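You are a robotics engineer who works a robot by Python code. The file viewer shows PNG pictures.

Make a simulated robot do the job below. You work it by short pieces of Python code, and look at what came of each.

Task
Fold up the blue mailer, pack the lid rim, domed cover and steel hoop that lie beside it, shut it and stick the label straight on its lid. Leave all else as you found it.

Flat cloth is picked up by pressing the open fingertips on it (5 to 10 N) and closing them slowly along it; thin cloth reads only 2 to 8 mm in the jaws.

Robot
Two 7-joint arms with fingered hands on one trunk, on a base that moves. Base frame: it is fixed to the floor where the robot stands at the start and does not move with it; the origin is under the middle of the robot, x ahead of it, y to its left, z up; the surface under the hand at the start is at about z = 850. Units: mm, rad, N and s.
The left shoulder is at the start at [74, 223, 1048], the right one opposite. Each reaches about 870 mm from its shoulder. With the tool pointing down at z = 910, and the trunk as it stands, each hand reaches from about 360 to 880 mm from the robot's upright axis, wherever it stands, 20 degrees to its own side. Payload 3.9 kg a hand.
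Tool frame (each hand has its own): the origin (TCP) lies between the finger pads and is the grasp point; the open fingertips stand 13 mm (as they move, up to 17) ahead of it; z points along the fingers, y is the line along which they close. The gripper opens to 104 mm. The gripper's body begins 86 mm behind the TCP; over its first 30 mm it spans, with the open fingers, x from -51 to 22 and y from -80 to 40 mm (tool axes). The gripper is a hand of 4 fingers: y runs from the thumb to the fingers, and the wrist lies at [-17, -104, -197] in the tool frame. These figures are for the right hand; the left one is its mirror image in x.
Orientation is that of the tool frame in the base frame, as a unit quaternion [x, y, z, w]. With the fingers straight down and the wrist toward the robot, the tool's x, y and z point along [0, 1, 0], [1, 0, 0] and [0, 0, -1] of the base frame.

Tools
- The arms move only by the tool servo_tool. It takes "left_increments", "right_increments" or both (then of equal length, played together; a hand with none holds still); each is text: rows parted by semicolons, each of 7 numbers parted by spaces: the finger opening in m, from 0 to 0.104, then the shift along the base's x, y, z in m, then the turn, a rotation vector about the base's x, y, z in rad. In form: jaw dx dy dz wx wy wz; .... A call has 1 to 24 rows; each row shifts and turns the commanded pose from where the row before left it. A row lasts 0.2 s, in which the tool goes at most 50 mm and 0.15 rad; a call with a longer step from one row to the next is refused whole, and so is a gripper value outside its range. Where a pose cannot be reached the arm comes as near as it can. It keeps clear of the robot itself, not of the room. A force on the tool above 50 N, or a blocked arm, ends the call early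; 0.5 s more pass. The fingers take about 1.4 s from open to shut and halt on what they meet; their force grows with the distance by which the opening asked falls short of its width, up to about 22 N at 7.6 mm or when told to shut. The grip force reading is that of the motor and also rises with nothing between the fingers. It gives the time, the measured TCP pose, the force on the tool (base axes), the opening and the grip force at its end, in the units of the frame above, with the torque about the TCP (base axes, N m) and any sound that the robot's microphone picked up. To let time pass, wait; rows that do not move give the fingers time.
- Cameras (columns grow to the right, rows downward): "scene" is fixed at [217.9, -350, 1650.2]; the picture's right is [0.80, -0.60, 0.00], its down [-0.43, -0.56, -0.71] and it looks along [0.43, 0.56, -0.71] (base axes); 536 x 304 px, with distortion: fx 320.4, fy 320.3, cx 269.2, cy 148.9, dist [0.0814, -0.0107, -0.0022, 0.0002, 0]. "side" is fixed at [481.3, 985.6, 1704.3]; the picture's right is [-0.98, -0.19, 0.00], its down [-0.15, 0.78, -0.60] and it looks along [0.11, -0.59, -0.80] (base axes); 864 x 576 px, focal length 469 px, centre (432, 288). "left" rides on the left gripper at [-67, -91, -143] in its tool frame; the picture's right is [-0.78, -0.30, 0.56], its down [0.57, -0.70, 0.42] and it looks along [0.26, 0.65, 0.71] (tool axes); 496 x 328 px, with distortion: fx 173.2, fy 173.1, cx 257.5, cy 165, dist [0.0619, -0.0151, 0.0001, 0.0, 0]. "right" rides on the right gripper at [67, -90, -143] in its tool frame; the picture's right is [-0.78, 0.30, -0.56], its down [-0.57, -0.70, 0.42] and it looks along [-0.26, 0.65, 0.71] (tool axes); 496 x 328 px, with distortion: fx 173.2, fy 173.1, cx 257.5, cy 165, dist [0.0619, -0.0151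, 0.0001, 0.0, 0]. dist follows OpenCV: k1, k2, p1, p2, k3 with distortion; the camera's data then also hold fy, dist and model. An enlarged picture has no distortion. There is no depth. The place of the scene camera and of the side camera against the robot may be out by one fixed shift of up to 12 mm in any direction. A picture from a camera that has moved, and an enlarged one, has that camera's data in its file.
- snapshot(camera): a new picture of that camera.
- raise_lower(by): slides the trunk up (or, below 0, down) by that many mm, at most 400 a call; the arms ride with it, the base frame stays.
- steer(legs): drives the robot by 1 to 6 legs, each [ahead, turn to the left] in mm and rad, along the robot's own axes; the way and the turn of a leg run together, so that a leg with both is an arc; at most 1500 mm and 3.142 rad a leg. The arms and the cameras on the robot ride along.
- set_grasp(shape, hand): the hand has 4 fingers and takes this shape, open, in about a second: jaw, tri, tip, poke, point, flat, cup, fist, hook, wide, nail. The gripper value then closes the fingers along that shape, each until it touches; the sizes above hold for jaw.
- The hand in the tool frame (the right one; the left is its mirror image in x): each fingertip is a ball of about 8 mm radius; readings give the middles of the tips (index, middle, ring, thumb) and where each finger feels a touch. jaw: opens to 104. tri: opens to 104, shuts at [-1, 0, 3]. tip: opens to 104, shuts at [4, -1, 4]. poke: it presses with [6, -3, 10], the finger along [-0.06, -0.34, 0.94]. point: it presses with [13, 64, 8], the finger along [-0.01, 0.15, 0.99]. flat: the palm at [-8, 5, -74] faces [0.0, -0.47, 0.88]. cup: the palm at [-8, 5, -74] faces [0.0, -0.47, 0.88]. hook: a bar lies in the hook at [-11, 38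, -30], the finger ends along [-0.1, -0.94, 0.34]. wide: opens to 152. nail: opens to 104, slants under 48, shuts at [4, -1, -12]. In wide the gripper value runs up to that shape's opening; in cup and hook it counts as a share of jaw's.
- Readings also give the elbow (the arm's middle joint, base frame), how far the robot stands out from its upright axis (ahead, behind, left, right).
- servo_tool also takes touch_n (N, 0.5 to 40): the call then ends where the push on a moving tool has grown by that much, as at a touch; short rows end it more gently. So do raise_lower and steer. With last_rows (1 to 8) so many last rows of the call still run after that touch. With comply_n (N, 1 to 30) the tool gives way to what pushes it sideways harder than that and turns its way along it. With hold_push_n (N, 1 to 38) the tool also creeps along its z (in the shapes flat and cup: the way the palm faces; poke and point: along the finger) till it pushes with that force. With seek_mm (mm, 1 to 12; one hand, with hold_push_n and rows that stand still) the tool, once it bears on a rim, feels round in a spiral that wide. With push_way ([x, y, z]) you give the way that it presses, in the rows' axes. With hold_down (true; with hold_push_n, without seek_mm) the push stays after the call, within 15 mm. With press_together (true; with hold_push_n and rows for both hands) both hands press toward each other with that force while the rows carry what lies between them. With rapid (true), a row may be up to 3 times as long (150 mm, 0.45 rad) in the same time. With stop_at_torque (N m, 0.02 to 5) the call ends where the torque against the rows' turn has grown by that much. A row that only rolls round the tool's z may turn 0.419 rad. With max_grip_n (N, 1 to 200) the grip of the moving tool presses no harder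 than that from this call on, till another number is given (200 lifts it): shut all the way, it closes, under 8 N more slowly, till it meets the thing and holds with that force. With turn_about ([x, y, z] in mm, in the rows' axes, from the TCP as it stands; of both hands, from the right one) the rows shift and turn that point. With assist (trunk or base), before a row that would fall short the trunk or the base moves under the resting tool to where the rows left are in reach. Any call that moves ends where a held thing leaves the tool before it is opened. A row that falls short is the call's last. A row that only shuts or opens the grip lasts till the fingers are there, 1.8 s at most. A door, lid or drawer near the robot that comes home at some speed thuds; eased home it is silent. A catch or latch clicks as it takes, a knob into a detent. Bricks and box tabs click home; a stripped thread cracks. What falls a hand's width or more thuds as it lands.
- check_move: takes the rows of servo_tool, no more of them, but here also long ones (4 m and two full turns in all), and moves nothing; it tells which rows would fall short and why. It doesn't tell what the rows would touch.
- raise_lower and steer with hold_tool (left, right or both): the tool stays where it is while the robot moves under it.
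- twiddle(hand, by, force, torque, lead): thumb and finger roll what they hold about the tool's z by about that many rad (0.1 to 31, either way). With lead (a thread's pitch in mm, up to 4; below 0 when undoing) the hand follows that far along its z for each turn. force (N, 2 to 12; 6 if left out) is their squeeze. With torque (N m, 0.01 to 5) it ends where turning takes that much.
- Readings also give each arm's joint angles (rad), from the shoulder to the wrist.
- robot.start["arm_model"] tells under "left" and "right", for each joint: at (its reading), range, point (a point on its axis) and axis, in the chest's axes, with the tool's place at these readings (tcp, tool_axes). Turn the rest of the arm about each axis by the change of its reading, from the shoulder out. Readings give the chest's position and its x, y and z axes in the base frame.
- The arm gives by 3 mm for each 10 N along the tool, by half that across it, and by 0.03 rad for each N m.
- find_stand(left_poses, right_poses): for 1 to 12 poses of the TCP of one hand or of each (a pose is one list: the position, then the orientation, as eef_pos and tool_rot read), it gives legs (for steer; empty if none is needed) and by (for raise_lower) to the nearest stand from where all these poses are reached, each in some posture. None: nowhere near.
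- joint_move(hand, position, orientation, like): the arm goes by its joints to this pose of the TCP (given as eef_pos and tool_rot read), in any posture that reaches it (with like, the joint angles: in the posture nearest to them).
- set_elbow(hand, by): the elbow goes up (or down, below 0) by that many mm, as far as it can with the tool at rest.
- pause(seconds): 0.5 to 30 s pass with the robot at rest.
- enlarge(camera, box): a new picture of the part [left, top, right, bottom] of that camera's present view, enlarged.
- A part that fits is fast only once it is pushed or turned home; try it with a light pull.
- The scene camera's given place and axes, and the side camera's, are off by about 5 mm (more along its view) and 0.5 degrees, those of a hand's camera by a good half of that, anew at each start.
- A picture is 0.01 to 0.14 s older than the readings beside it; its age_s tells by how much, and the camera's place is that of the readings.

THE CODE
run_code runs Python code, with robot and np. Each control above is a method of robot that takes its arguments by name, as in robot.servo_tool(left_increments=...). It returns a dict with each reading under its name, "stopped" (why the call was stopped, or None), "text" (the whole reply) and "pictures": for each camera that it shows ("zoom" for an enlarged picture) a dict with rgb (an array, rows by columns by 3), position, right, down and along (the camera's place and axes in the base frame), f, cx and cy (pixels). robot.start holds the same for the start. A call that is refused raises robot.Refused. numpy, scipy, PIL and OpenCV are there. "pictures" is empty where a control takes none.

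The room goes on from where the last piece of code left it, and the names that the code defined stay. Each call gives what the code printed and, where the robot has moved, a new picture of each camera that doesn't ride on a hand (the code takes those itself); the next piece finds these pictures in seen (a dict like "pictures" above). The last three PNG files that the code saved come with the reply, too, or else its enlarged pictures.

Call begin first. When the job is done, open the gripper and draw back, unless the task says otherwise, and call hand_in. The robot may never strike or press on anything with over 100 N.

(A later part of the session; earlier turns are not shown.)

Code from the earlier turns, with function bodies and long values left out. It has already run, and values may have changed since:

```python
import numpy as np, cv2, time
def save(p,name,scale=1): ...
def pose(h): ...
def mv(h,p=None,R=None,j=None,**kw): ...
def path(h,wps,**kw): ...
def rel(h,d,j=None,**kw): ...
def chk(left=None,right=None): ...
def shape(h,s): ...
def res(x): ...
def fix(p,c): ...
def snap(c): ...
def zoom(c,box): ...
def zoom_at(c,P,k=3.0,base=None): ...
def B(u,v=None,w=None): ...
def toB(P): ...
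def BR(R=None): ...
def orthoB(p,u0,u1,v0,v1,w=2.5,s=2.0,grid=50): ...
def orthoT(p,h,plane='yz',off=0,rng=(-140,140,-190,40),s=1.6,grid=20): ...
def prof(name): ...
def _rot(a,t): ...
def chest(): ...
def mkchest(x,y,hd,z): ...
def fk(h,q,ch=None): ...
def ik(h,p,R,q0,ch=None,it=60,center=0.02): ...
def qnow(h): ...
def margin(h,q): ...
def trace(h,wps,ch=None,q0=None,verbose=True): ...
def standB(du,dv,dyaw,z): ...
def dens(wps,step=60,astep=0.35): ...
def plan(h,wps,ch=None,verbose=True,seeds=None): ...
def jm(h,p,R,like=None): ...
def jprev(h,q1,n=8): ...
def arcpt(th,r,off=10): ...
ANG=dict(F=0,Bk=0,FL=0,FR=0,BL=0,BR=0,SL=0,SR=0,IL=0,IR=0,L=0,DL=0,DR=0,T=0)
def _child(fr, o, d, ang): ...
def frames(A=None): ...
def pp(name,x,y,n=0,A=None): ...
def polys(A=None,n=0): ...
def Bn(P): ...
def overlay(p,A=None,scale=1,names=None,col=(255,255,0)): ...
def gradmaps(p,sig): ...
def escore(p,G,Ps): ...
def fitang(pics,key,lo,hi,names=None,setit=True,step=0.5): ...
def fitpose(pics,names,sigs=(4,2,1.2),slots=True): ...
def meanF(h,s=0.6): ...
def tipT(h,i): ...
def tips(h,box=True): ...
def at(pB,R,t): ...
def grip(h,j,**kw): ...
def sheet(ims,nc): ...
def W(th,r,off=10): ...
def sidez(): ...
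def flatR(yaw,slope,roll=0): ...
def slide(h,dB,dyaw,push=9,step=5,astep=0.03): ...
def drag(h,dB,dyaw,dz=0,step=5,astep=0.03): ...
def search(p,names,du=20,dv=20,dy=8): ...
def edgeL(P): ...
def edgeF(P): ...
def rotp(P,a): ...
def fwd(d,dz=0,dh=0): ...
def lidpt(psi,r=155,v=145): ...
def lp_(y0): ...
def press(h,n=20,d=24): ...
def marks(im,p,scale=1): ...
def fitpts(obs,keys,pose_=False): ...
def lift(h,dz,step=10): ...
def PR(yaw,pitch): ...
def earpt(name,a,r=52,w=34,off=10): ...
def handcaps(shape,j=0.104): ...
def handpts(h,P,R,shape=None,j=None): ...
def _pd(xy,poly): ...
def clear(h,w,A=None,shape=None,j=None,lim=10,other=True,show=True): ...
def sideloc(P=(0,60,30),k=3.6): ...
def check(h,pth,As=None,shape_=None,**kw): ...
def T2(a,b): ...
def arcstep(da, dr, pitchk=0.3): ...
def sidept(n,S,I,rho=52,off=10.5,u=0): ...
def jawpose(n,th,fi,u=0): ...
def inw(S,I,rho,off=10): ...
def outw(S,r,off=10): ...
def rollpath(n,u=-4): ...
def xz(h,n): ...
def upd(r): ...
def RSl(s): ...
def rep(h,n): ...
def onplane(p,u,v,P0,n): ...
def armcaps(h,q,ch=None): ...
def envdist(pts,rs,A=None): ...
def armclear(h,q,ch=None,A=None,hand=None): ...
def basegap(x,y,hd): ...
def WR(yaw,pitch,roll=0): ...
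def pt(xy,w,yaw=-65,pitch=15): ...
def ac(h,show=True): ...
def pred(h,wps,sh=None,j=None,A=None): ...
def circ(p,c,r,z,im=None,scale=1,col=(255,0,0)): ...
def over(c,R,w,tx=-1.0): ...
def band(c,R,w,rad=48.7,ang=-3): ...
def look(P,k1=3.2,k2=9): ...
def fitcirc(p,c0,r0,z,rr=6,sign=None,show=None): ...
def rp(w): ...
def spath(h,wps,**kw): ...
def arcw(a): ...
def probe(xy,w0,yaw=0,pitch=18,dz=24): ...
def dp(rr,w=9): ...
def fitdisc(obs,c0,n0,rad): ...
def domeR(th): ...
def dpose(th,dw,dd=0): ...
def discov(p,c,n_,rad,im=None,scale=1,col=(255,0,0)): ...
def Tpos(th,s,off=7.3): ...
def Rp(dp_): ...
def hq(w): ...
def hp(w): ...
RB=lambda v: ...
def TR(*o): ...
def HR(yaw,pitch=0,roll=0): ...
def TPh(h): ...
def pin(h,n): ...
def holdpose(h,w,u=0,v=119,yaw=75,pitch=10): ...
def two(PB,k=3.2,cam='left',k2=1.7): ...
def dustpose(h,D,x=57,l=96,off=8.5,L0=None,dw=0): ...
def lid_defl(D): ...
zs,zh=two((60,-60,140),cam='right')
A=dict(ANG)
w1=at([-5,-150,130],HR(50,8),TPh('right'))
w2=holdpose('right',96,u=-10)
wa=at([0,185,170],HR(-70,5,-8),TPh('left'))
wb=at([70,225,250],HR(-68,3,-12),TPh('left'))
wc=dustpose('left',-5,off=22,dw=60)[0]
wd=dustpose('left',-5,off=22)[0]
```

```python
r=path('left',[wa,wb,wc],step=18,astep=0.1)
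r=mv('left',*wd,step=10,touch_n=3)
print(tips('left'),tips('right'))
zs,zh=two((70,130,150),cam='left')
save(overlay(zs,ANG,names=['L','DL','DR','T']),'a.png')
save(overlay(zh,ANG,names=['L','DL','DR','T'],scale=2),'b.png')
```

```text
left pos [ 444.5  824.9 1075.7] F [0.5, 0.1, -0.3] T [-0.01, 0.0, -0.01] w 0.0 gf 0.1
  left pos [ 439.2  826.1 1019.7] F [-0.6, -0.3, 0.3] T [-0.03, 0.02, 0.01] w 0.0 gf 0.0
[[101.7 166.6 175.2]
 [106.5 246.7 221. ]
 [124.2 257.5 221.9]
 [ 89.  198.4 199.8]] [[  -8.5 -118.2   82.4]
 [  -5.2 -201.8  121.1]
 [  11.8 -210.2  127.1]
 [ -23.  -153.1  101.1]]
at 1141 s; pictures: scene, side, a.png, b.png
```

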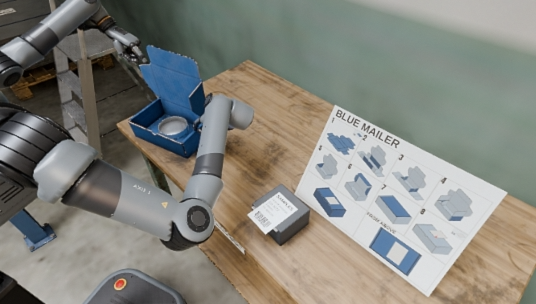

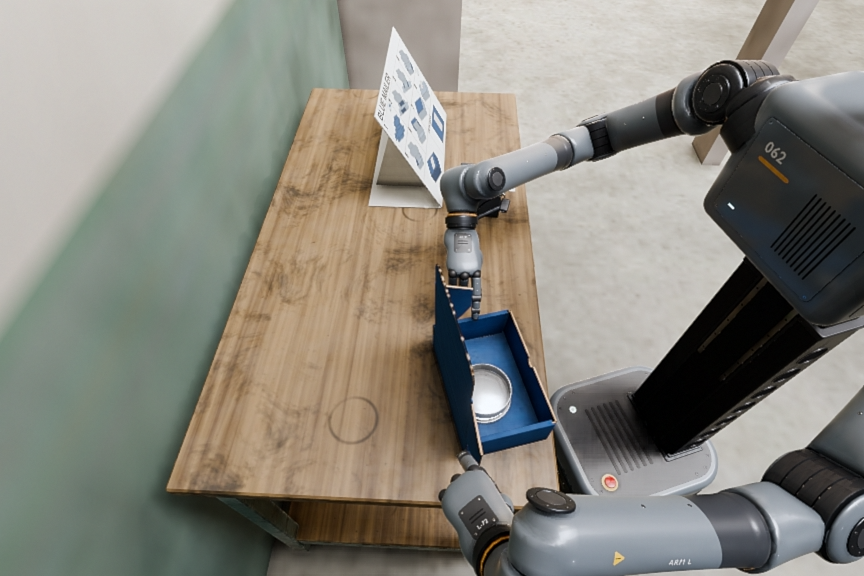

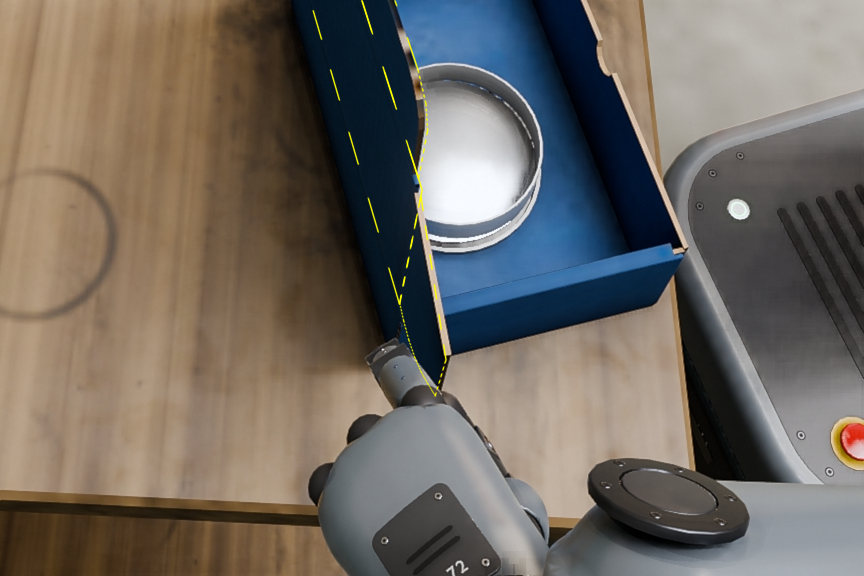

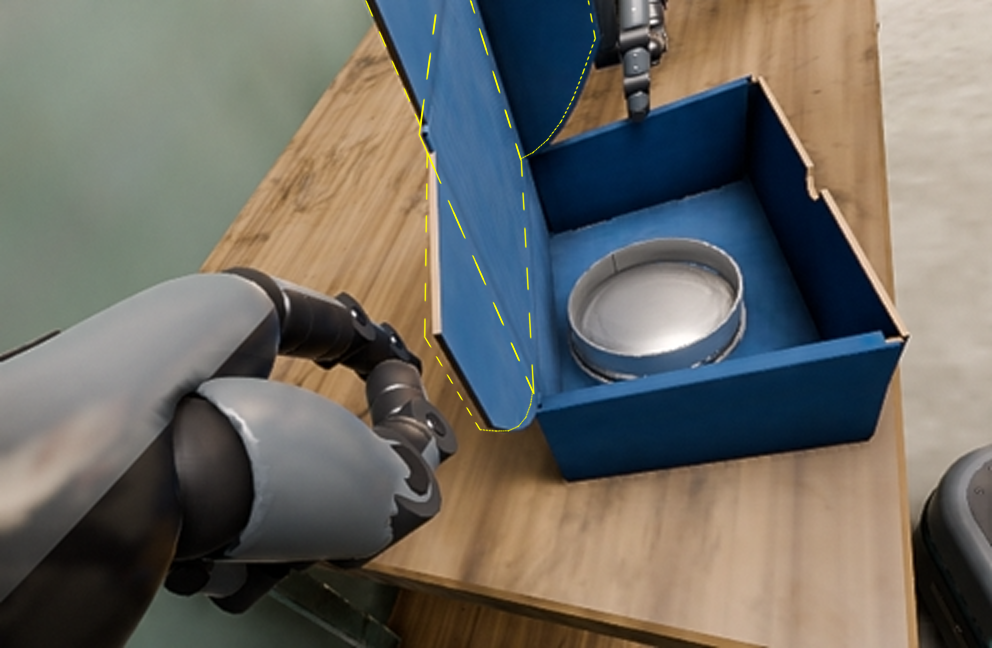

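```python
ANG['DL']=-2
for D in (20,28,38):
    w,A=dustpose('left',D); AA=dict(ANG); AA.update(A); clear('right',pose('right'),AA,other=False)
r=mv('left',*dustpose('left',0,off=13)[0],step=5,astep=0.05)
for D in (5,12,20,28,38,50):
    w,A=dustpose('left',D)
    r=mv('left',*w,step=5,astep=0.05)
    if r.get('stopped'): break
print(meanF('left',0.5),tips('left')[0],tips('right')[0])
zs,zh=two((40,110,150),cam='left')
AA=dict(ANG); AA.update(A)
save(overlay(zs,AA,names=['L','DL','DR','T','SL']),'a.png')
save(overlay(zh,AA,names=['L','DL','DR','T','SL'],scale=2),'b.png')
```

```text
SR/index_tip:-7 PR/index_tip:-7 IR/index_tip:-3 FR/index_tip:6 SR/index:7 PR/index:7
     SR/index_tip:-7 PR/index_tip:-7 IR/index_tip:-3 FR/index_tip:6 SR/index:7 PR/index:7
     SR/index_tip:-7 PR/index_tip:-7 IR/index_tip:-3 FR/index_tip:6 SR/index:7 PR/index:7
  left pos [ 428.2  820.8 1019.6] F [-0.3, 0.3, 0.5] T [-0.02, -0.01, -0.03] w 0.0 gf 0.1
  left pos [ 407.9  813.8 1016.6] F [0.0, 0.0, 0.2] T [0.01, -0.01, 0.06] w 0.0 gf 0.1
  left pos [ 390.6  801.2 1015.5] F [-0.1, 1.7, 0.1] T [0.0, 0.02, 0.09] w 96.0 gf 0.0
  left pos [ 367.5  787.3 1008.4] F [1.9, 0.8, 0.5] T [0.0, 0.03, 0.1] w 96.0 gf 0.1
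  left pos [ 356.9  776.6 1007.2] F [1.9, 1.9, 0.2] T [-0.02, -0.01, 0.16] w 96.0 gf 0.1
  left pos [ 350.1  764.7 1005.2] F [1.5, 1.3, 1.0] T [-0.05, -0.06, 0.13] w 0.1 gf 0.0
  left pos [ 345.4  746.8 1007.2] F [-0.6, 2.0, 0.9] T [-0.03, -0.03, 0.13] w 0.1 gf 0.1
(array([1.1, 2.5, 1. ]), [[-18.0, 61.3, 1.6], None, None, None]) [ 16.4 152.5 161.8] [  -7.5 -117.5   82.2]
at 1151 s; pictures: scene, side, a.png, b.png
```

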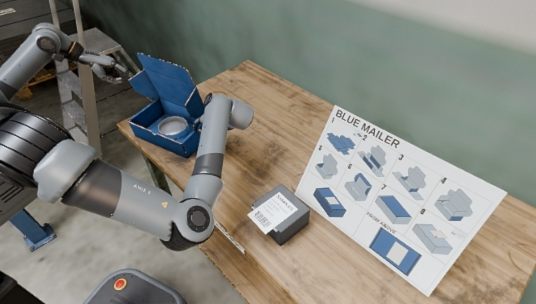

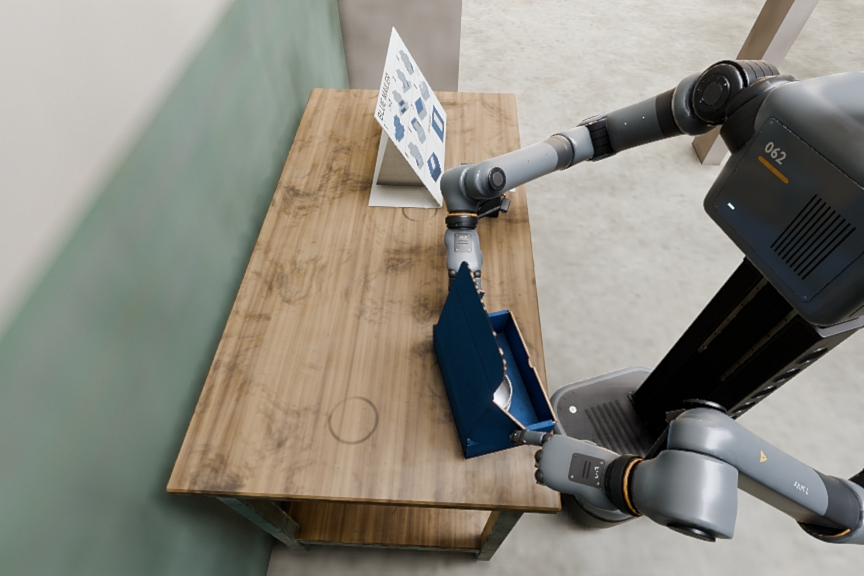

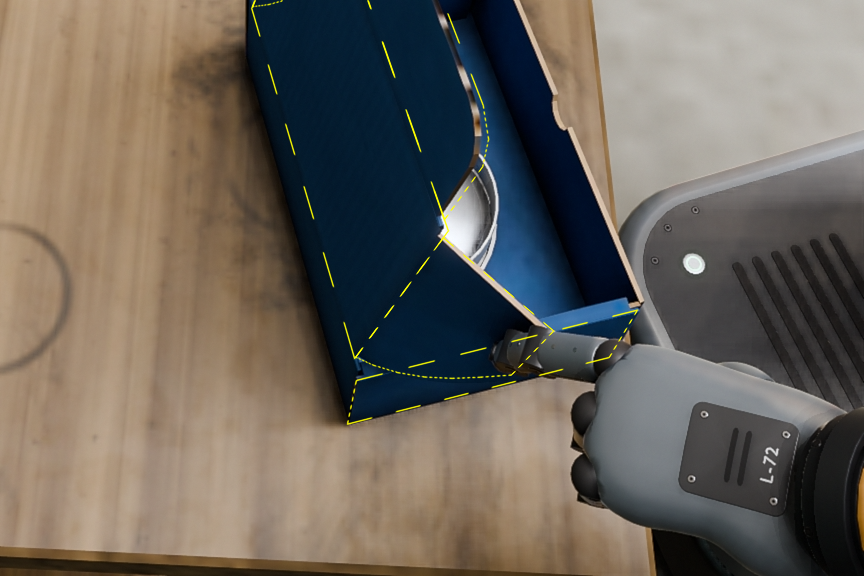

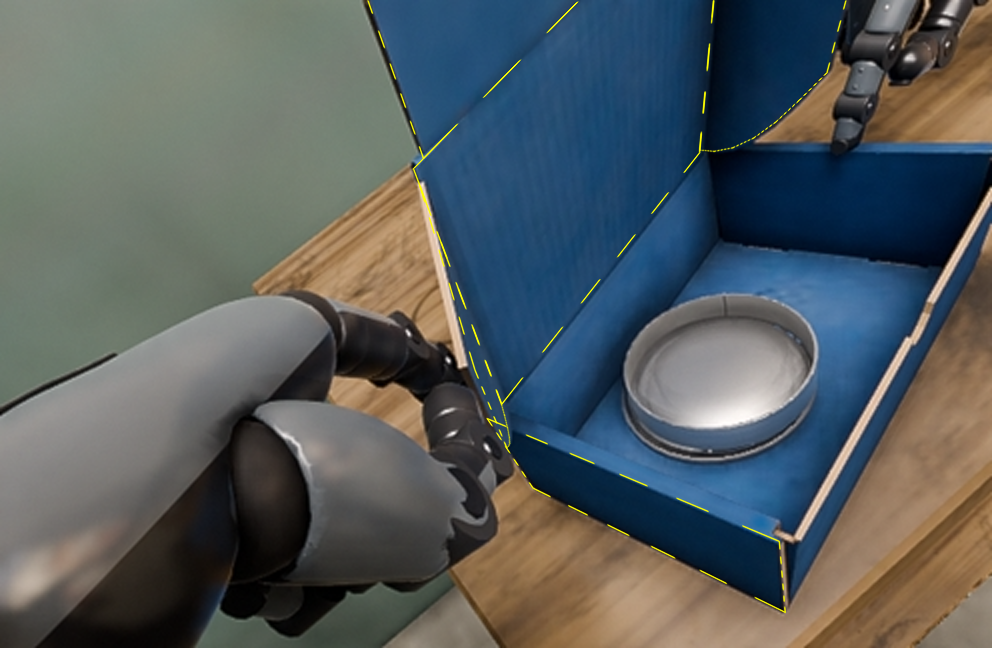

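```python
for D in (62,75,90,105,120,128,135):
    w,A=dustpose('left',D,L0=0.5)
    r=mv('left',*w,step=5,astep=0.05)
    if r.get('stopped'): break
print(meanF('left',0.5),tips('left')[0],tips('right')[0])
zs,zh=two((40,80,150),cam='left')
AA=dict(ANG); AA.update(A)
save(overlay(zs,AA,names=['L','DL','DR','T','SL']),'a.png')
save(overlay(zh,AA,names=['L','DL','DR','T','SL'],scale=2),'b.png')
```

```text
left pos [ 341.9  730.6 1008.1] F [-0.4, 1.1, 0.2] T [-0.04, 0.0, 0.16] w 0.0 gf 0.1
  left pos [ 345.2  708.  1012.4] F [-1.0, 2.1, 0.7] T [-0.02, 0.0, 0.11] w 96.2 gf 0.1
  left pos [ 355.1  683.2 1013.1] F [-0.7, 1.6, -0.2] T [-0.02, -0.02, 0.1] w 96.2 gf 0.0
  left pos [ 367.   659.8 1018.1] F [-1.1, 1.5, -0.6] T [-0.03, 0.04, 0.13] w 0.0 gf 0.0
  left pos [ 386.9  640.8 1021. ] F [-2.4, 0.5, 0.3] T [0.0, 0.0, 0.07] w 96.2 gf 0.0
  left pos [ 398.5  630.1 1020.9] F [-1.3, 1.5, -1.3] T [-0.03, 0.02, 0.17] w 96.2 gf 0.1
  left pos [ 408.5  622.5 1020.6] F [-1.6, 1.3, -0.6] T [0.03, 0.02, 0.16] w 0.0 gf 0.1
(array([-1. ,  2.1, -0.2]), [[-18.2, 69.3, 6.3], None, None, None]) [ 39.4  76.1 177.4] [  -8.  -118.1   82.8]
at 1161 s; pictures: scene, side, a.png, b.png
```

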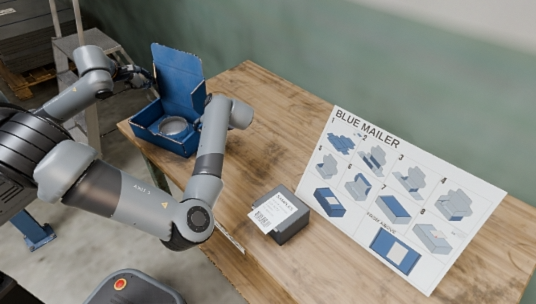

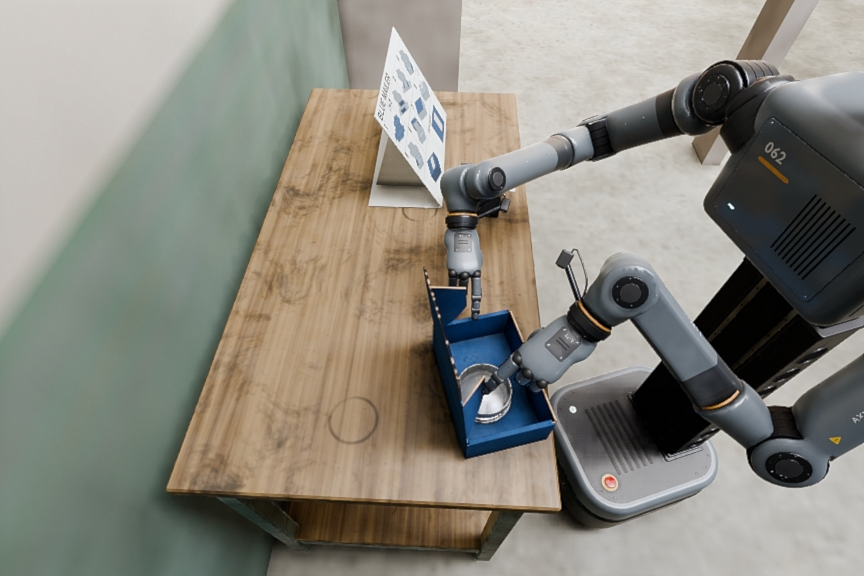

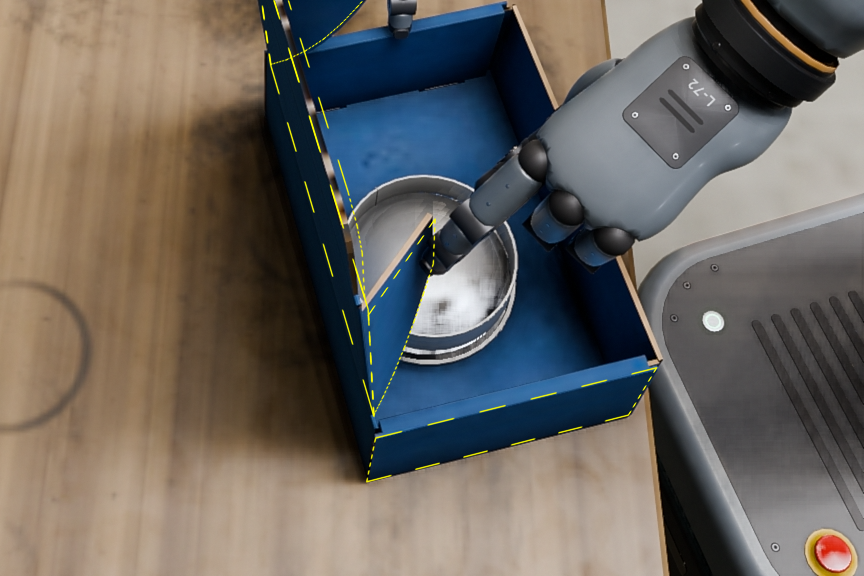

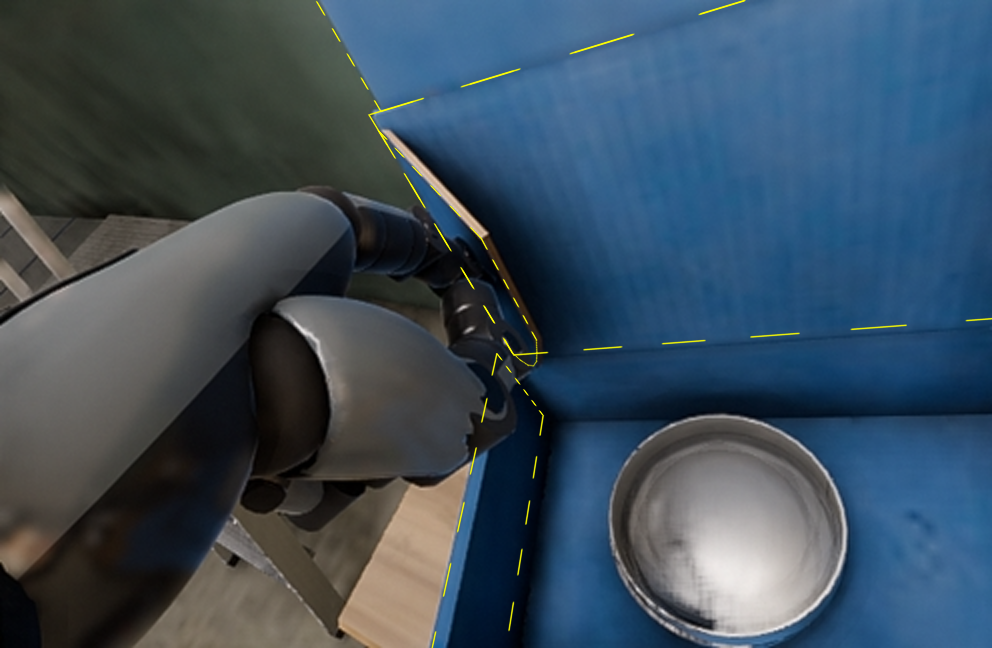

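```python
for D,off in ((120,9),(105,10),(92,13),(85,22)):
    w,A=dustpose('left',D,off=off,L0=0)
    r=mv('left',*w,step=6,astep=0.07)
    if r.get('stopped'): break
print(meanF('left',0.5),tips('left'))
zs,zh=two((40,80,150),cam='left')
A=dict(ANG); A.update({'DL':94,'L':-1})
save(overlay(zs,A,names=['L','DL','DR','T']),'a.png')
save(overlay(zh,A,names=['L','DL','DR','T'],scale=2),'b.png')
```

```text
left pos [ 387.7  641.  1021.4] F [-0.9, 1.3, 0.1] T [0.02, -0.05, 0.07] w 96.0 gf 0.0
  left pos [ 367.2  660.8 1018.7] F [-1.0, 0.7, 0.5] T [0.0, 0.02, -0.02] w 96.0 gf 0.1
  left pos [ 357.5  685.1 1014.9] F [0.4, 1.1, -0.2] T [-0.04, 0.02, 0.01] w 96.0 gf 0.1
  left pos [ 346.2  705.4 1015.9] F [-0.3, 0.1, -0.4] T [0.0, -0.02, -0.03] w 96.0 gf 0.1
(array([-0. ,  0.2, -0.2]), None) [[ 15.7 139.  172.1]
 [-51.3 182.  217.2]
 [-52.2 202.8 218.1]
 [-17.5 143.3 195.9]]
at 1167 s; pictures: scene, side, a.png, b.png
```

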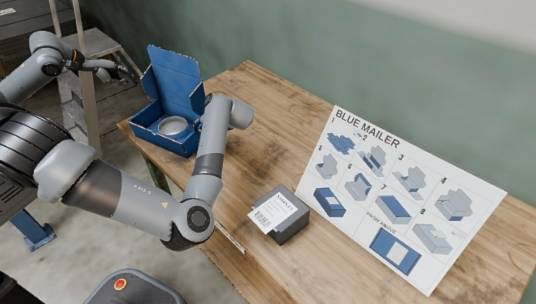

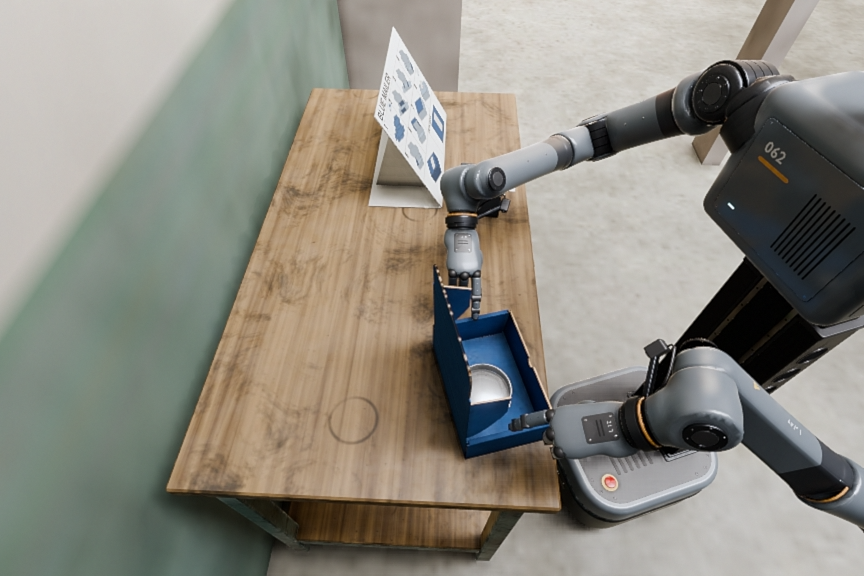

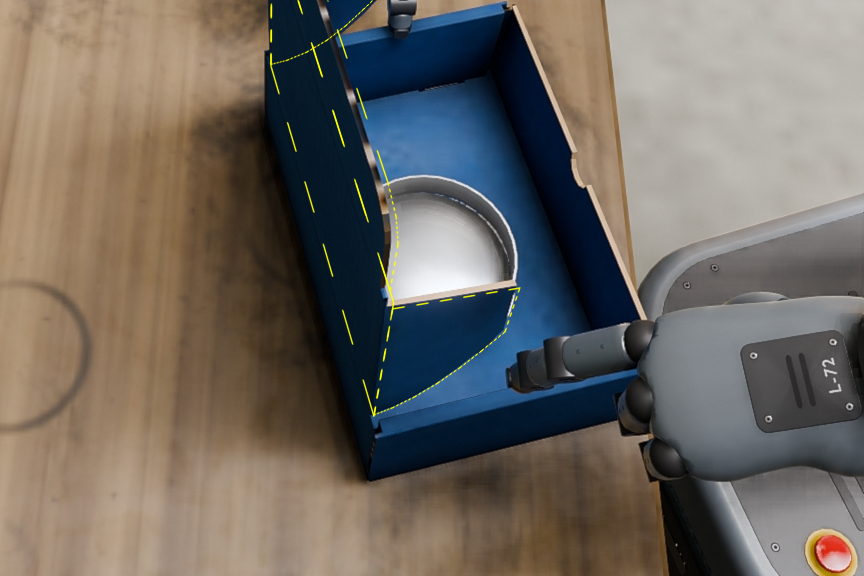

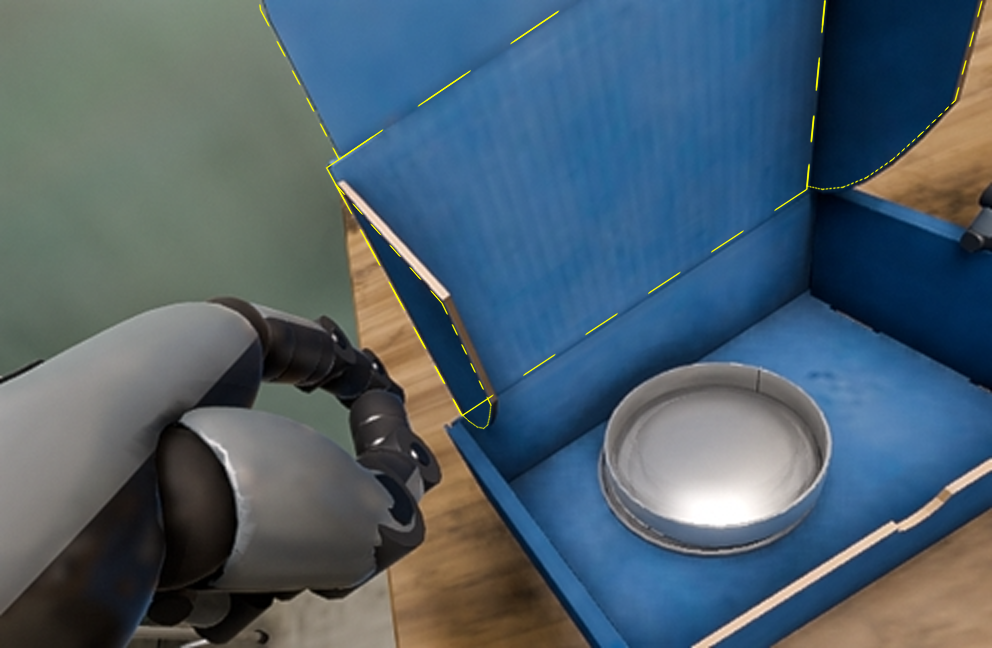

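```python
ANG['DL']=94; ANG['L']=-1.5
print(pp('T',55,-40,0,{'L':0,'T':0}),pp('T',55,-40,-8,{'L':0,'T':0}),pp('T',69,0,0,{'L':64,'T':100}),pp('T',0,0,0,{'L':90,'T':90}),pp('F',74.5,0,0),pp('L',0,0,0))
print(chest())
```

```text
[ 74.1 -40.  281.8] [ 82.1 -40.  281.9] [-77.6   0.   74.6] [-73.8   0.   75.2] [-82.2   0.   75.6] [76.2  0.  76.8]
(array([ -41.9,  345.4, 1277.6]), array([[ 0.9, -0.5, -0. ],
       [ 0.5,  0.9, -0. ],
       [ 0. , -0. ,  1. ]]))
at 1167 s; pictures: none, as the robot has not moved
```

```python
def pinchT(L,T,pitch,s=55,v=-30,back=0):
    A={'L':L,'T':T}
    p=pp('T',s+back,v,0,A)
    return at(p,HR(0,pitch),np.array([0,0,3.])),A
PSEQ=[(-1.5,0,10),(10,2,22),(20,6,35),(16,20,42),(12,35,50),(8,50,58),(4,70,70),(0,90,82),(0,98,88)]
def closeT(L,T,pitch,s=48,v=-45,off=8,yaw=0):
    A={'L':L,'T':T}
    p=pp('T',s,v,-off,A)
    return at(p,HR(yaw,pitch),TPh('left')),A
CSEQ=[(0,63,10),(15,70,20),(30,80,30),(45,92,42),(55,100,52),(62,103,58),(68,101,60)]
hd=0.479
for back,z in ((130,1277),(130,1200),(170,1230)):
    ch=mkchest(-38.5-back*np.cos(hd),346.4-back*np.sin(hd),hd,z)
    print('back',back,z)
    try:
        plan('left',[pinchT(*a)[0] for a in PSEQ],ch)
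        plan('left',[closeT(*a)[0] for a in CSEQ],ch)
        plan('right',[holdpose('right',84,u=-10)],ch)
    except Exception as ex: print(ex)
for a in PSEQ:
    w,A=pinchT(*a); AA=dict(ANG); AA.update(A); print(a,toB(w[0]).round(0),end=''); clear('left',w,AA,shape='tri',j=0.003)
for a in CSEQ:
    w,A=closeT(*a); AA=dict(ANG); AA.update(A); print(a,toB(w[0]+w[1].apply(TPh('left'))).round(0),end=''); clear('left',w,AA,shape='point',lim=20)
```

```text
back 130 1277
  left err 0 margin 0.42 jump 0.35 q0 [0.73, 0.7, -0.38, 1.69, 0.29, -1.56, 0.9] q1 [0.25, 0.66, -0.66, 1.42, -1.69, -1.25, 2.22] elbow [-262.  210.  286.] [-366.  264.  201.]
  left err 0 margin 0.33 jump 0.49 q0 [0.43, 0.07, -0.1, 1.97, -0.34, -1.68, 0.5] q1 [-0.14, 0.43, -0.66, 1.51, -1.68, -1.12, 2.12] elbow [-378.  102.  176.] [-496.  263.  156.]
  right err 43 margin 0.37 jump 0.00 q0 [1.25, -0.01, -0.67, 0.41, 1.59, -1.21, -1.38] q1 [1.25, -0.01, -0.67, 0.41, 1.59, -1.21, -1.38] elbow [-407. -283.  349.] [-407. -283.  349.]
back 130 1200
  left err 0 margin 0.34 jump 0.35 q0 [0.9, 0.79, -0.4, 1.68, 0.44, -1.66, 0.9] q1 [0.29, 0.77, -0.64, 1.63, -1.52, -1.21, 2.04] elbow [-238.  210.  259.] [-350.  284.  147.]
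  left err 0 margin 0.09 jump 0.51 q0 [0.87, 1.23, -0.72, 2.17, 0.71, -1.62, 1.39] q1 [0.1, 0.77, -0.99, 1.8, -1.24, -1.43, 1.96] elbow [-263.  307.  322.] [-403.  309.  128.]
  right err 22 margin 0.38 jump 0.00 q0 [1.37, 0.02, -0.62, 0.41, 1.59, -1.31, -1.3] q1 [1.37, 0.02, -0.62, 0.41, 1.59, -1.31, -1.3] elbow [-398. -286.  307.] [-398. -286.  307.]
back 170 1230
  left err 0 margin 0.47 jump 0.37 q0 [0.9, 0.72, -0.39, 1.51, 0.38, -1.54, 0.84] q1 [0.34, 0.71, -0.62, 1.42, -1.6, -1.17, 2.19] elbow [-278.  190.  280.] [-381.  261.  172.]
  left err 0 margin 0.30 jump 0.45 q0 [0.63, 0.74, -0.38, 1.95, 0.3, -1.71, 0.99] q1 [0.01, 0.61, -0.76, 1.61, -1.4, -1.19, 2.02] elbow [-317.  232.  228.] [-477.  282.  130.]
  right err 69 margin 0.29 jump 0.00 q0 [1.37, -0.04, -0.64, 0.33, 1.6, -1.23, -1.36] q1 [1.37, -0.04, -0.64, 0.33, 1.6, -1.23, -1.36] elbow [-437. -272.  333.] [-437. -272.  333.]
(-1.5, 0, 10) [ 79. -30. 285.]     T/index_tip:-1 T/thumb_tip:0 T/middle_tip:0 T/index:3 T/middle:9
(10, 2, 22) [ 35. -30. 281.]     T/thumb_tip:0 T/middle_tip:0 T/index_tip:0 T/index:3 T/middle:10
(20, 6, 35) [ -3. -30. 269.]     T/thumb_tip:0 T/middle_tip:0 T/index_tip:0 T/index:3 T/middle:10
(16, 20, 42) [ -1. -30. 267.]     T/thumb_tip:0 T/middle_tip:0 T/index_tip:0 T/index:4 T/thumb:10
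(12, 35, 50) [  1. -30. 262.]     T/thumb_tip:0 T/middle_tip:0 T/index_tip:0 T/index:5 T/thumb:9
(8, 50, 58) [  4. -30. 255.]     T/middle_tip:-1 T/index_tip:-1 T/thumb_tip:0 T/index:6 T/thumb:8
(4, 70, 70) [  8. -30. 242.]     T/middle_tip:-1 T/index_tip:-1 T/thumb_tip:0 T/index:6 T/thumb:7
(0, 90, 82) [ 17. -30. 227.]     T/middle_tip:-1 T/index_tip:-1 T/thumb_tip:0 T/thumb:6 T/index:7
(0, 98, 88) [ 17. -30. 219.]     T/middle_tip:-1 T/index_tip:-1 T/thumb_tip:0 T/thumb:6 T/index:8
(0, 63, 10) [ 35. -45. 255.]     T/index_tip:-5 T/index:3 T/thumb_tip:13 T/middle:17
(15, 70, 20) [-11. -45. 233.]     T/index_tip:-5 T/index:5 T/thumb_tip:17
(30, 80, 30) [-48. -45. 197.]     T/index_tip:-5 T/index:8
(45, 92, 42) [-69. -45. 152.]     T/index_tip:-4 T/index:10
(55, 100, 52) [-75. -45. 121.]     T/index_tip:-4 T/index:11
(62, 103, 58) [-77. -45. 101.]     T/index_tip:-4 T/index:11 F/index_tip:12 F/index:15
(68, 101, 60) [-80. -45.  86.]     T/index_tip:-4 F/index_tip:-3 F/index:4 T/index:11
at 1167 s; pictures: none, as the robot has not moved
```

```python
for back,z in ((100,1250),(110,1230)):
    ch=mkchest(-38.5-back*np.cos(hd),346.4-back*np.sin(hd),hd,z)
    print('back',back,z)
    plan('left',[pinchT(*a)[0] for a in PSEQ],ch)
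    plan('left',[closeT(*a)[0] for a in CSEQ],ch)
    plan('left',[closeT(*a,yaw=-20)[0] for a in CSEQ],ch)
    for yw,pi in ((55,18),(45,22)):
        plan('right',[holdpose('right',84,u=-10,v=120,yaw=yw,pitch=pi)],ch)
for yw,pi in ((55,18),(45,22)):
    for L,T in ((20,6),(45,92),(62,103),(70,100),(85,92)):
        AA=dict(ANG); AA.update({'L':L,'T':T}); print(yw,L,end=''); clear('right',holdpose('right',84,u=-10,v=120,yaw=yw,pitch=pi),AA,other=False,lim=14)
```

```text
back 100 1250
  left err 0 margin 0.30 jump 0.36 q0 [0.73, 0.75, -0.39, 1.82, 0.34, -1.67, 0.95] q1 [0.2, 0.7, -0.66, 1.59, -1.65, -1.26, 2.11] elbow [-230.  223.  269.] [-347.  282.  176.]
  left err 0 margin 0.18 jump 0.43 q0 [0.49, 0.69, -0.4, 2.18, 0.18, -1.83, 1.04] q1 [-0.12, 0.56, -0.82, 1.66, -1.53, -1.27, 2.03] elbow [-276.  242.  214.] [-448.  291.  143.]
  left err 0 margin 0.07 jump 0.61 q0 [0.36, 0.44, -0.09, 2.2, 0.23, -1.69, 0.45] q1 [-0.57, -0.26, -0.18, 1.84, -0.3, 0.36, 0.02] elbow [-320.  207.  165.] [-632.  128.  146.]
  right err 0 margin 0.66 jump 0.00 q0 [0.82, 0.26, -0.67, 1.26, 1.33, -0.97, -0.77] q1 [0.82, 0.26, -0.67, 1.26, 1.33, -0.97, -0.77] elbow [-461. -365.  224.] [-461. -365.  224.]
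  right err 0 margin 0.69 jump 0.00 q0 [0.67, 0.29, -0.69, 1.45, 1.11, -0.81, -0.54] q1 [0.67, 0.29, -0.69, 1.45, 1.11, -0.81, -0.54] elbow [-496. -368.  193.] [-496. -368.  193.]
back 110 1230
  left err 0 margin 0.30 jump 0.35 q0 [0.8, 0.77, -0.39, 1.78, 0.39, -1.67, 0.94] q1 [0.23, 0.72, -0.65, 1.62, -1.6, -1.24, 2.08] elbow [-231.  219.  265.] [-348.  284.  163.]
  left err 0 margin 0.17 jump 0.44 q0 [0.56, 0.74, -0.4, 2.16, 0.26, -1.84, 1.06] q1 [-0.09, 0.59, -0.82, 1.72, -1.48, -1.27, 1.98] elbow [-271.  243.  213.] [-449.  295.  127.]
  left err 0 margin 0.07 jump 0.64 q0 [0.46, 1.19, -0.36, 2.24, 0.71, -1.38, 0.97] q1 [-0.2, 0.81, -0.67, 1.78, -1.67, -0.89, 2.31] elbow [-287.  344.  295.] [-450.  354.  168.]
  right err 0 margin 0.66 jump 0.00 q0 [0.86, 0.26, -0.66, 1.24, 1.34, -0.99, -0.76] q1 [0.86, 0.26, -0.66, 1.24, 1.34, -0.99, -0.76] elbow [-461. -365.  215.] [-461. -365.  215.]
  right err 0 margin 0.69 jump 0.00 q0 [0.71, 0.29, -0.68, 1.44, 1.12, -0.83, -0.51] q1 [0.71, 0.29, -0.68, 1.44, 1.12, -0.83, -0.51] elbow [-495. -370.  183.] [-495. -370.  183.]
55 20     SR/index_tip:-5 PR/index_tip:-5 IR/index_tip:-1 FR/index_tip:7 SR/index:8 PR/index:8 IR/index:12
55 45     SR/index_tip:-5 PR/index_tip:-5 IR/index_tip:-1 DR/index_tip:5 FR/index_tip:7 SR/index:8 PR/index:8 DR/index:11 IR/index:12
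55 62     SR/index_tip:-5 PR/index_tip:-5 IR/index_tip:-1 DR/index_tip:3 FR/index_tip:7 SR/index:8 PR/index:8 DR/index:10 IR/index:12
55 70     SR/index_tip:-5 PR/index_tip:-5 IR/index_tip:-1 DR/index_tip:2 FR/index_tip:7 SR/index:8 PR/index:8 DR/index:9 IR/index:12 L/index:13 L/index_tip:14
55 85     SR/index_tip:-5 PR/index_tip:-5 IR/index_tip:-1 DR/index_tip:1 L/index_tip:1 FR/index_tip:7 SR/index:8 PR/index:8 DR/index:10 L/index:10 IR/index:12
45 20     SR/index_tip:-5 PR/index_tip:-5 IR/index_tip:-2 FR/index_tip:7 SR/index:7 PR/index:7 IR/index:11
45 45     SR/index_tip:-5 PR/index_tip:-5 IR/index_tip:-2 DR/index_tip:4 FR/index_tip:7 SR/index:7 PR/index:7 DR/index:11 IR/index:11
45 62     SR/index_tip:-5 PR/index_tip:-5 IR/index_tip:-2 DR/index_tip:3 FR/index_tip:7 SR/index:7 PR/index:7 DR/index:9 IR/index:11
45 70     SR/index_tip:-5 PR/index_tip:-5 IR/index_tip:-2 DR/index_tip:2 FR/index_tip:7 SR/index:7 PR/index:7 DR/index:8 IR/index:11 L/index:13
45 85     SR/index_tip:-5 PR/index_tip:-5 IR/index_tip:-2 DR/index_tip:1 L/index_tip:1 FR/index_tip:7 SR/index:7 PR/index:7 DR/index:9 L/index:9 IR/index:11
at 1167 s; pictures: none, as the robot has not moved
```

```python
r=rel('right',[0,0,30],step=6)
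w=at([-20,-160,135],HR(55,18),TPh('right'))
r=mv('right',*w,step=12)
w=at([-40,170,260],HR(-15,10),TPh('left'))
clear('left',w)
r=mv('left',*w,step=20)
r=robot.steer(legs=[[-110,0]]); upd(r); print(r.get('stopped'),chest())
zs=zoom_at('side',B([20,0,130]),3.0)
save(overlay(zs,ANG,names=['L','DL','DR','T','SL','F','SR']),'a.png')
p=snap('left'); save(overlay(p,ANG,scale=2,names=['L','DL','DR','T','SL','F','SR']),'b.png')
```

```text
right pos [515.3 408.1 939. ] F [0.0, -0.1, 0.2] T [0.02, 0.03, 0.04] w 0.0 gf 0.0
  right pos [504.2 366.1 966.6] F [0.7, 0.0, 0.0] T [0.02, -0.02, 0.0] w 0.0 gf 0.1
     clear
  * left hand out of reach, approached as far as the arm can : row 6 (row 6: the arm would meet the robot's body; short by 7.0 mm and 0.017 rad)
  left pos [ 287.7  719.3 1093.9] F [0.6, -0.7, 0.2] T [0.02, 0.03, -0.03] w 96.0 gf 0.0
None (array([-135.2,  297.1, 1277.7]), array([[ 0.9, -0.5, -0. ],
       [ 0.5,  0.9, -0. ],
       [ 0. ,  0. ,  1. ]]))
at 1174 s; pictures: scene, side, a.png, b.png
```

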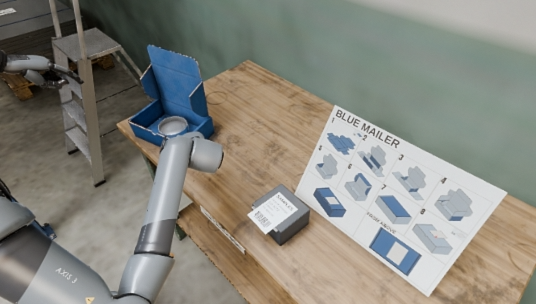

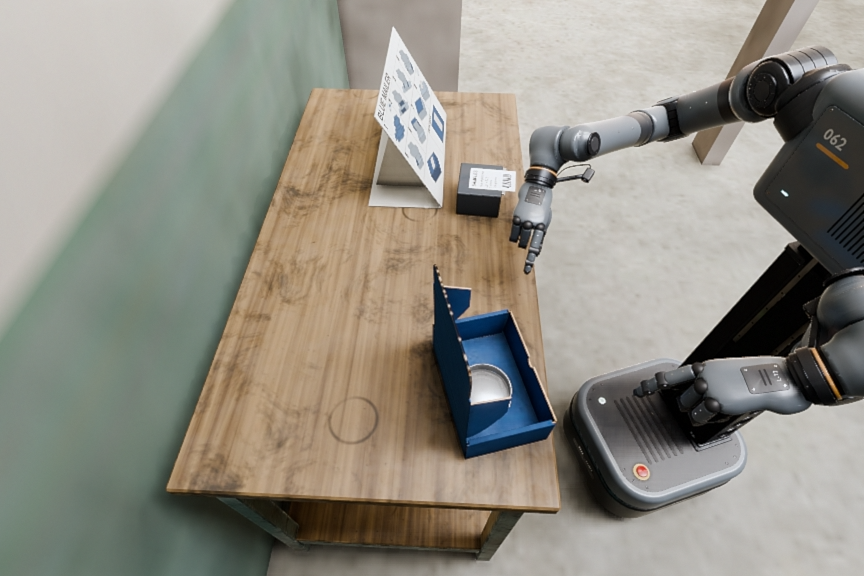

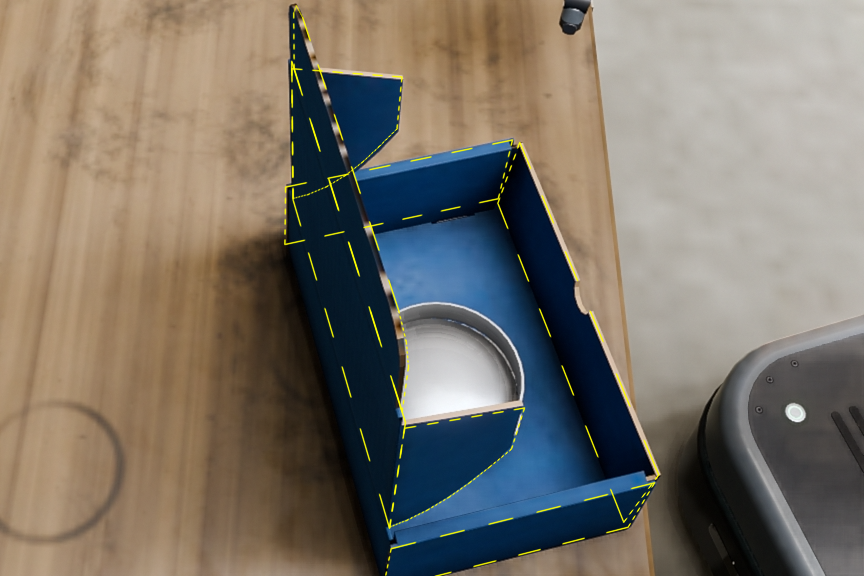

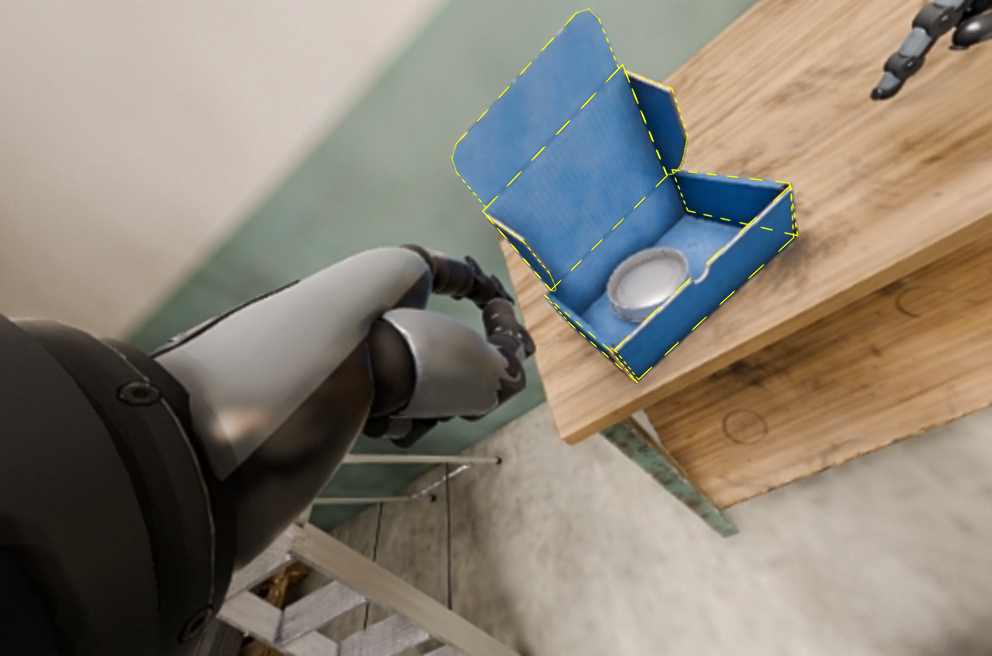

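```python
w1=at([-20,-145,125],HR(55,18),TPh('right'))
w2=holdpose('right',96,u=-10,v=120.5,yaw=55,pitch=18)
r=path('right',[w1,w2],step=14)
r=pin('right',20)
ANG['L']=-1.8
wup=at([-40,110,340],HR(0,12),np.array([0,0,3.]))
wpre=pinchT(-1.8,0,10,back=45)[0]
r=mv('left',*wup,step=22)
shape('left','tri')
r=mv('left',*wpre,j=0.045,step=20)
print(tips('left'),qnow('left').round(2))
zs,zh=two((80,-30,270),cam='left')
save(overlay(zs,ANG,names=['L','DL','DR','T']),'a.png')
save(overlay(zh,ANG,names=['L','DL','DR','T'],scale=2),'b.png')
print(chk(left=[pinchT(*a)[0] for a in PSEQ]))
```

```text
right pos [495.9 406.4 927.2] F [0.0, 0.5, 0.5] T [0.01, 0.0, 0.0] w 0.0 gf 0.0
touch True [  -8.7 -119.3   84.1]
  right pos [496.4 405.8 907.4] F [-1.3, -5.2, 16.0] T [1.19, -0.01, 0.01] w 0.0 gf 0.0
[  -7.3 -118.4   82.8] [[12.6, 66.9, 2.6], None, None, None]
  left pos [ 370.7  666.  1193.5] F [-0.5, 0.3, -0.3] T [-0.02, 0.0, -0.03] w 96.0 gf 0.1
  left pos [ 540.8  584.  1184.3] F [-0.7, -0.7, -0.8] T [0.03, -0.06, 0.0] w 40.6 gf 0.0
[[109.1 -42.  334.3]
 [110.3 -21.8 335.3]
 [ 66.   -2.2 386.8]
 [ 56.4 -32.4 327.3]] [ 1.3  0.2 -0.7  1.2  0.4 -1.4  0.9]
every row is in reach
left fingertips at the last pose, as now bent (base frame): [[489.0, 554.0, 1093.0], [480.0, 572.0, 1094.0], [418.0, 565.0, 1061.0], [482.0, 561.0, 1040.0]]
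at 1187 s; pictures: scene, side, a.png, b.png
```

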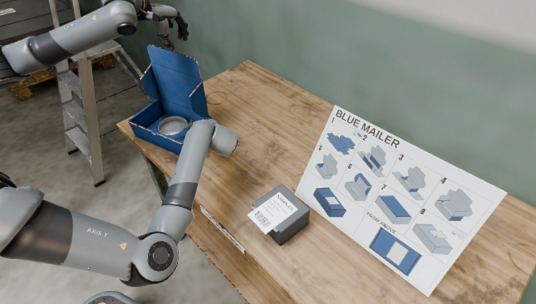

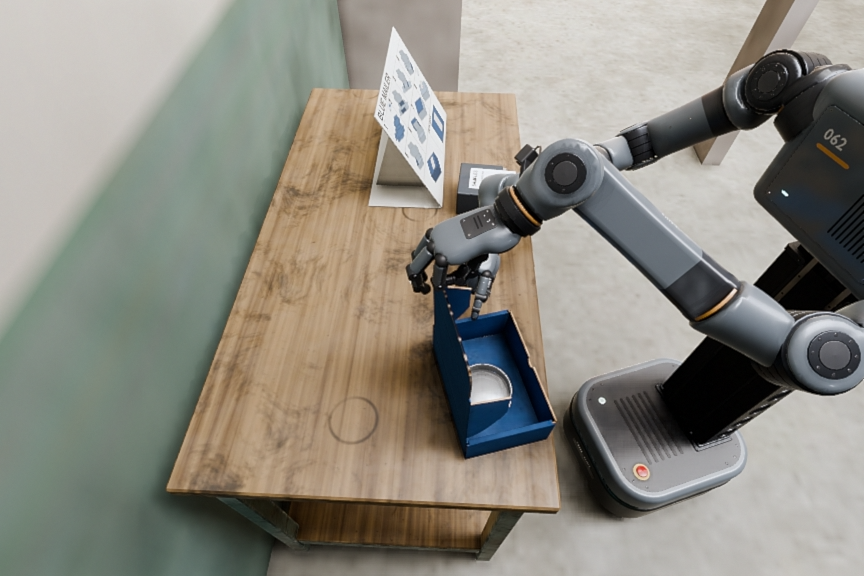

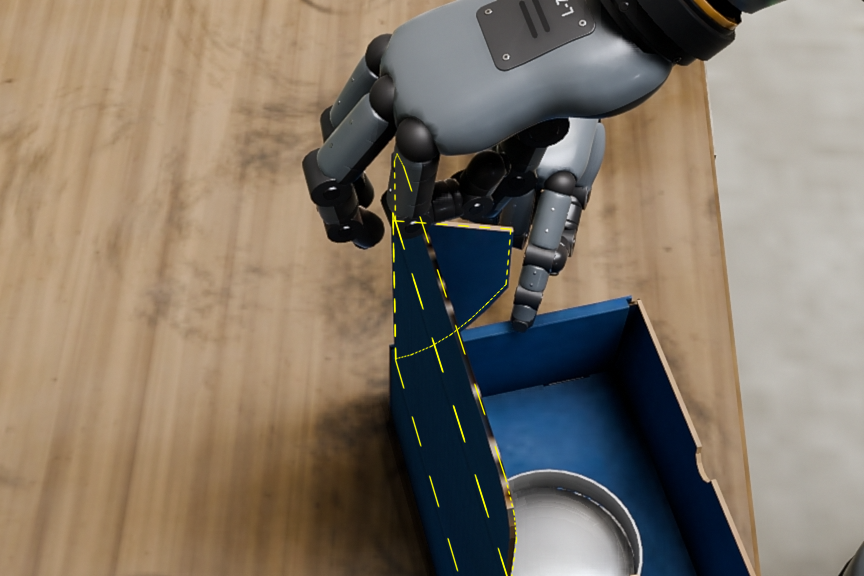

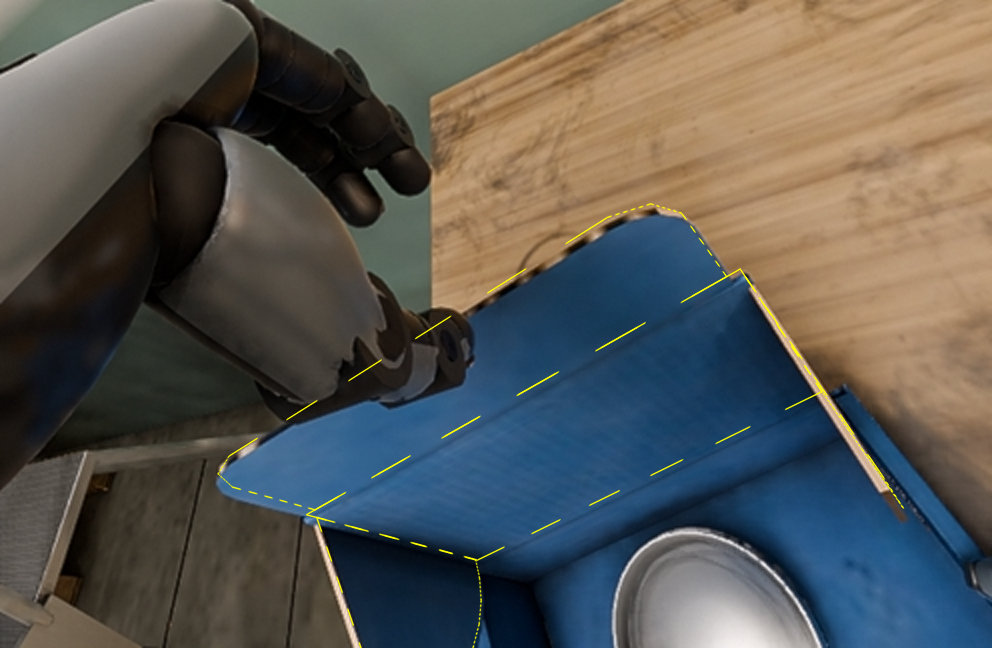

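```python
w=pinchT(-1.5,0,10)[0]
r=mv('left',*w,step=8,touch_n=3)
r=grip('left',0.0)
print(r.get('left_touch'),tips('left'),meanF('left',0.5))
zs,zh=two((80,-30,270),cam='left')
save(overlay(zs,ANG,names=['L','DL','DR','T']),'a.png')
save(overlay(zh,ANG,names=['L','DL','DR','T'],scale=2),'b.png')
```

```text
left pos [ 537.3  584.8 1134. ] F [-0.2, 0.1, -0.6] T [-0.01, -0.01, -0.01] w 45.0 gf 0.1
[[-7.1, -0.9, 3.6], [10.7, 0.0, 2.5], None, [-0.3, -3.8, 3.5]] [[ 84.  -37.8 279.7]
 [ 84.5 -19.8 280.6]
 [ 62.3  -0.3 337.4]
 [ 69.8 -29.7 279.1]] (array([-0.2, -0.1,  0.4]), [[-6.7, -1.6, 4.9], [11.4, -0.5, 1.9], None, [-0.6, -4.2, 3.4]])
at 1192 s; pictures: scene, side, a.png, b.png
```

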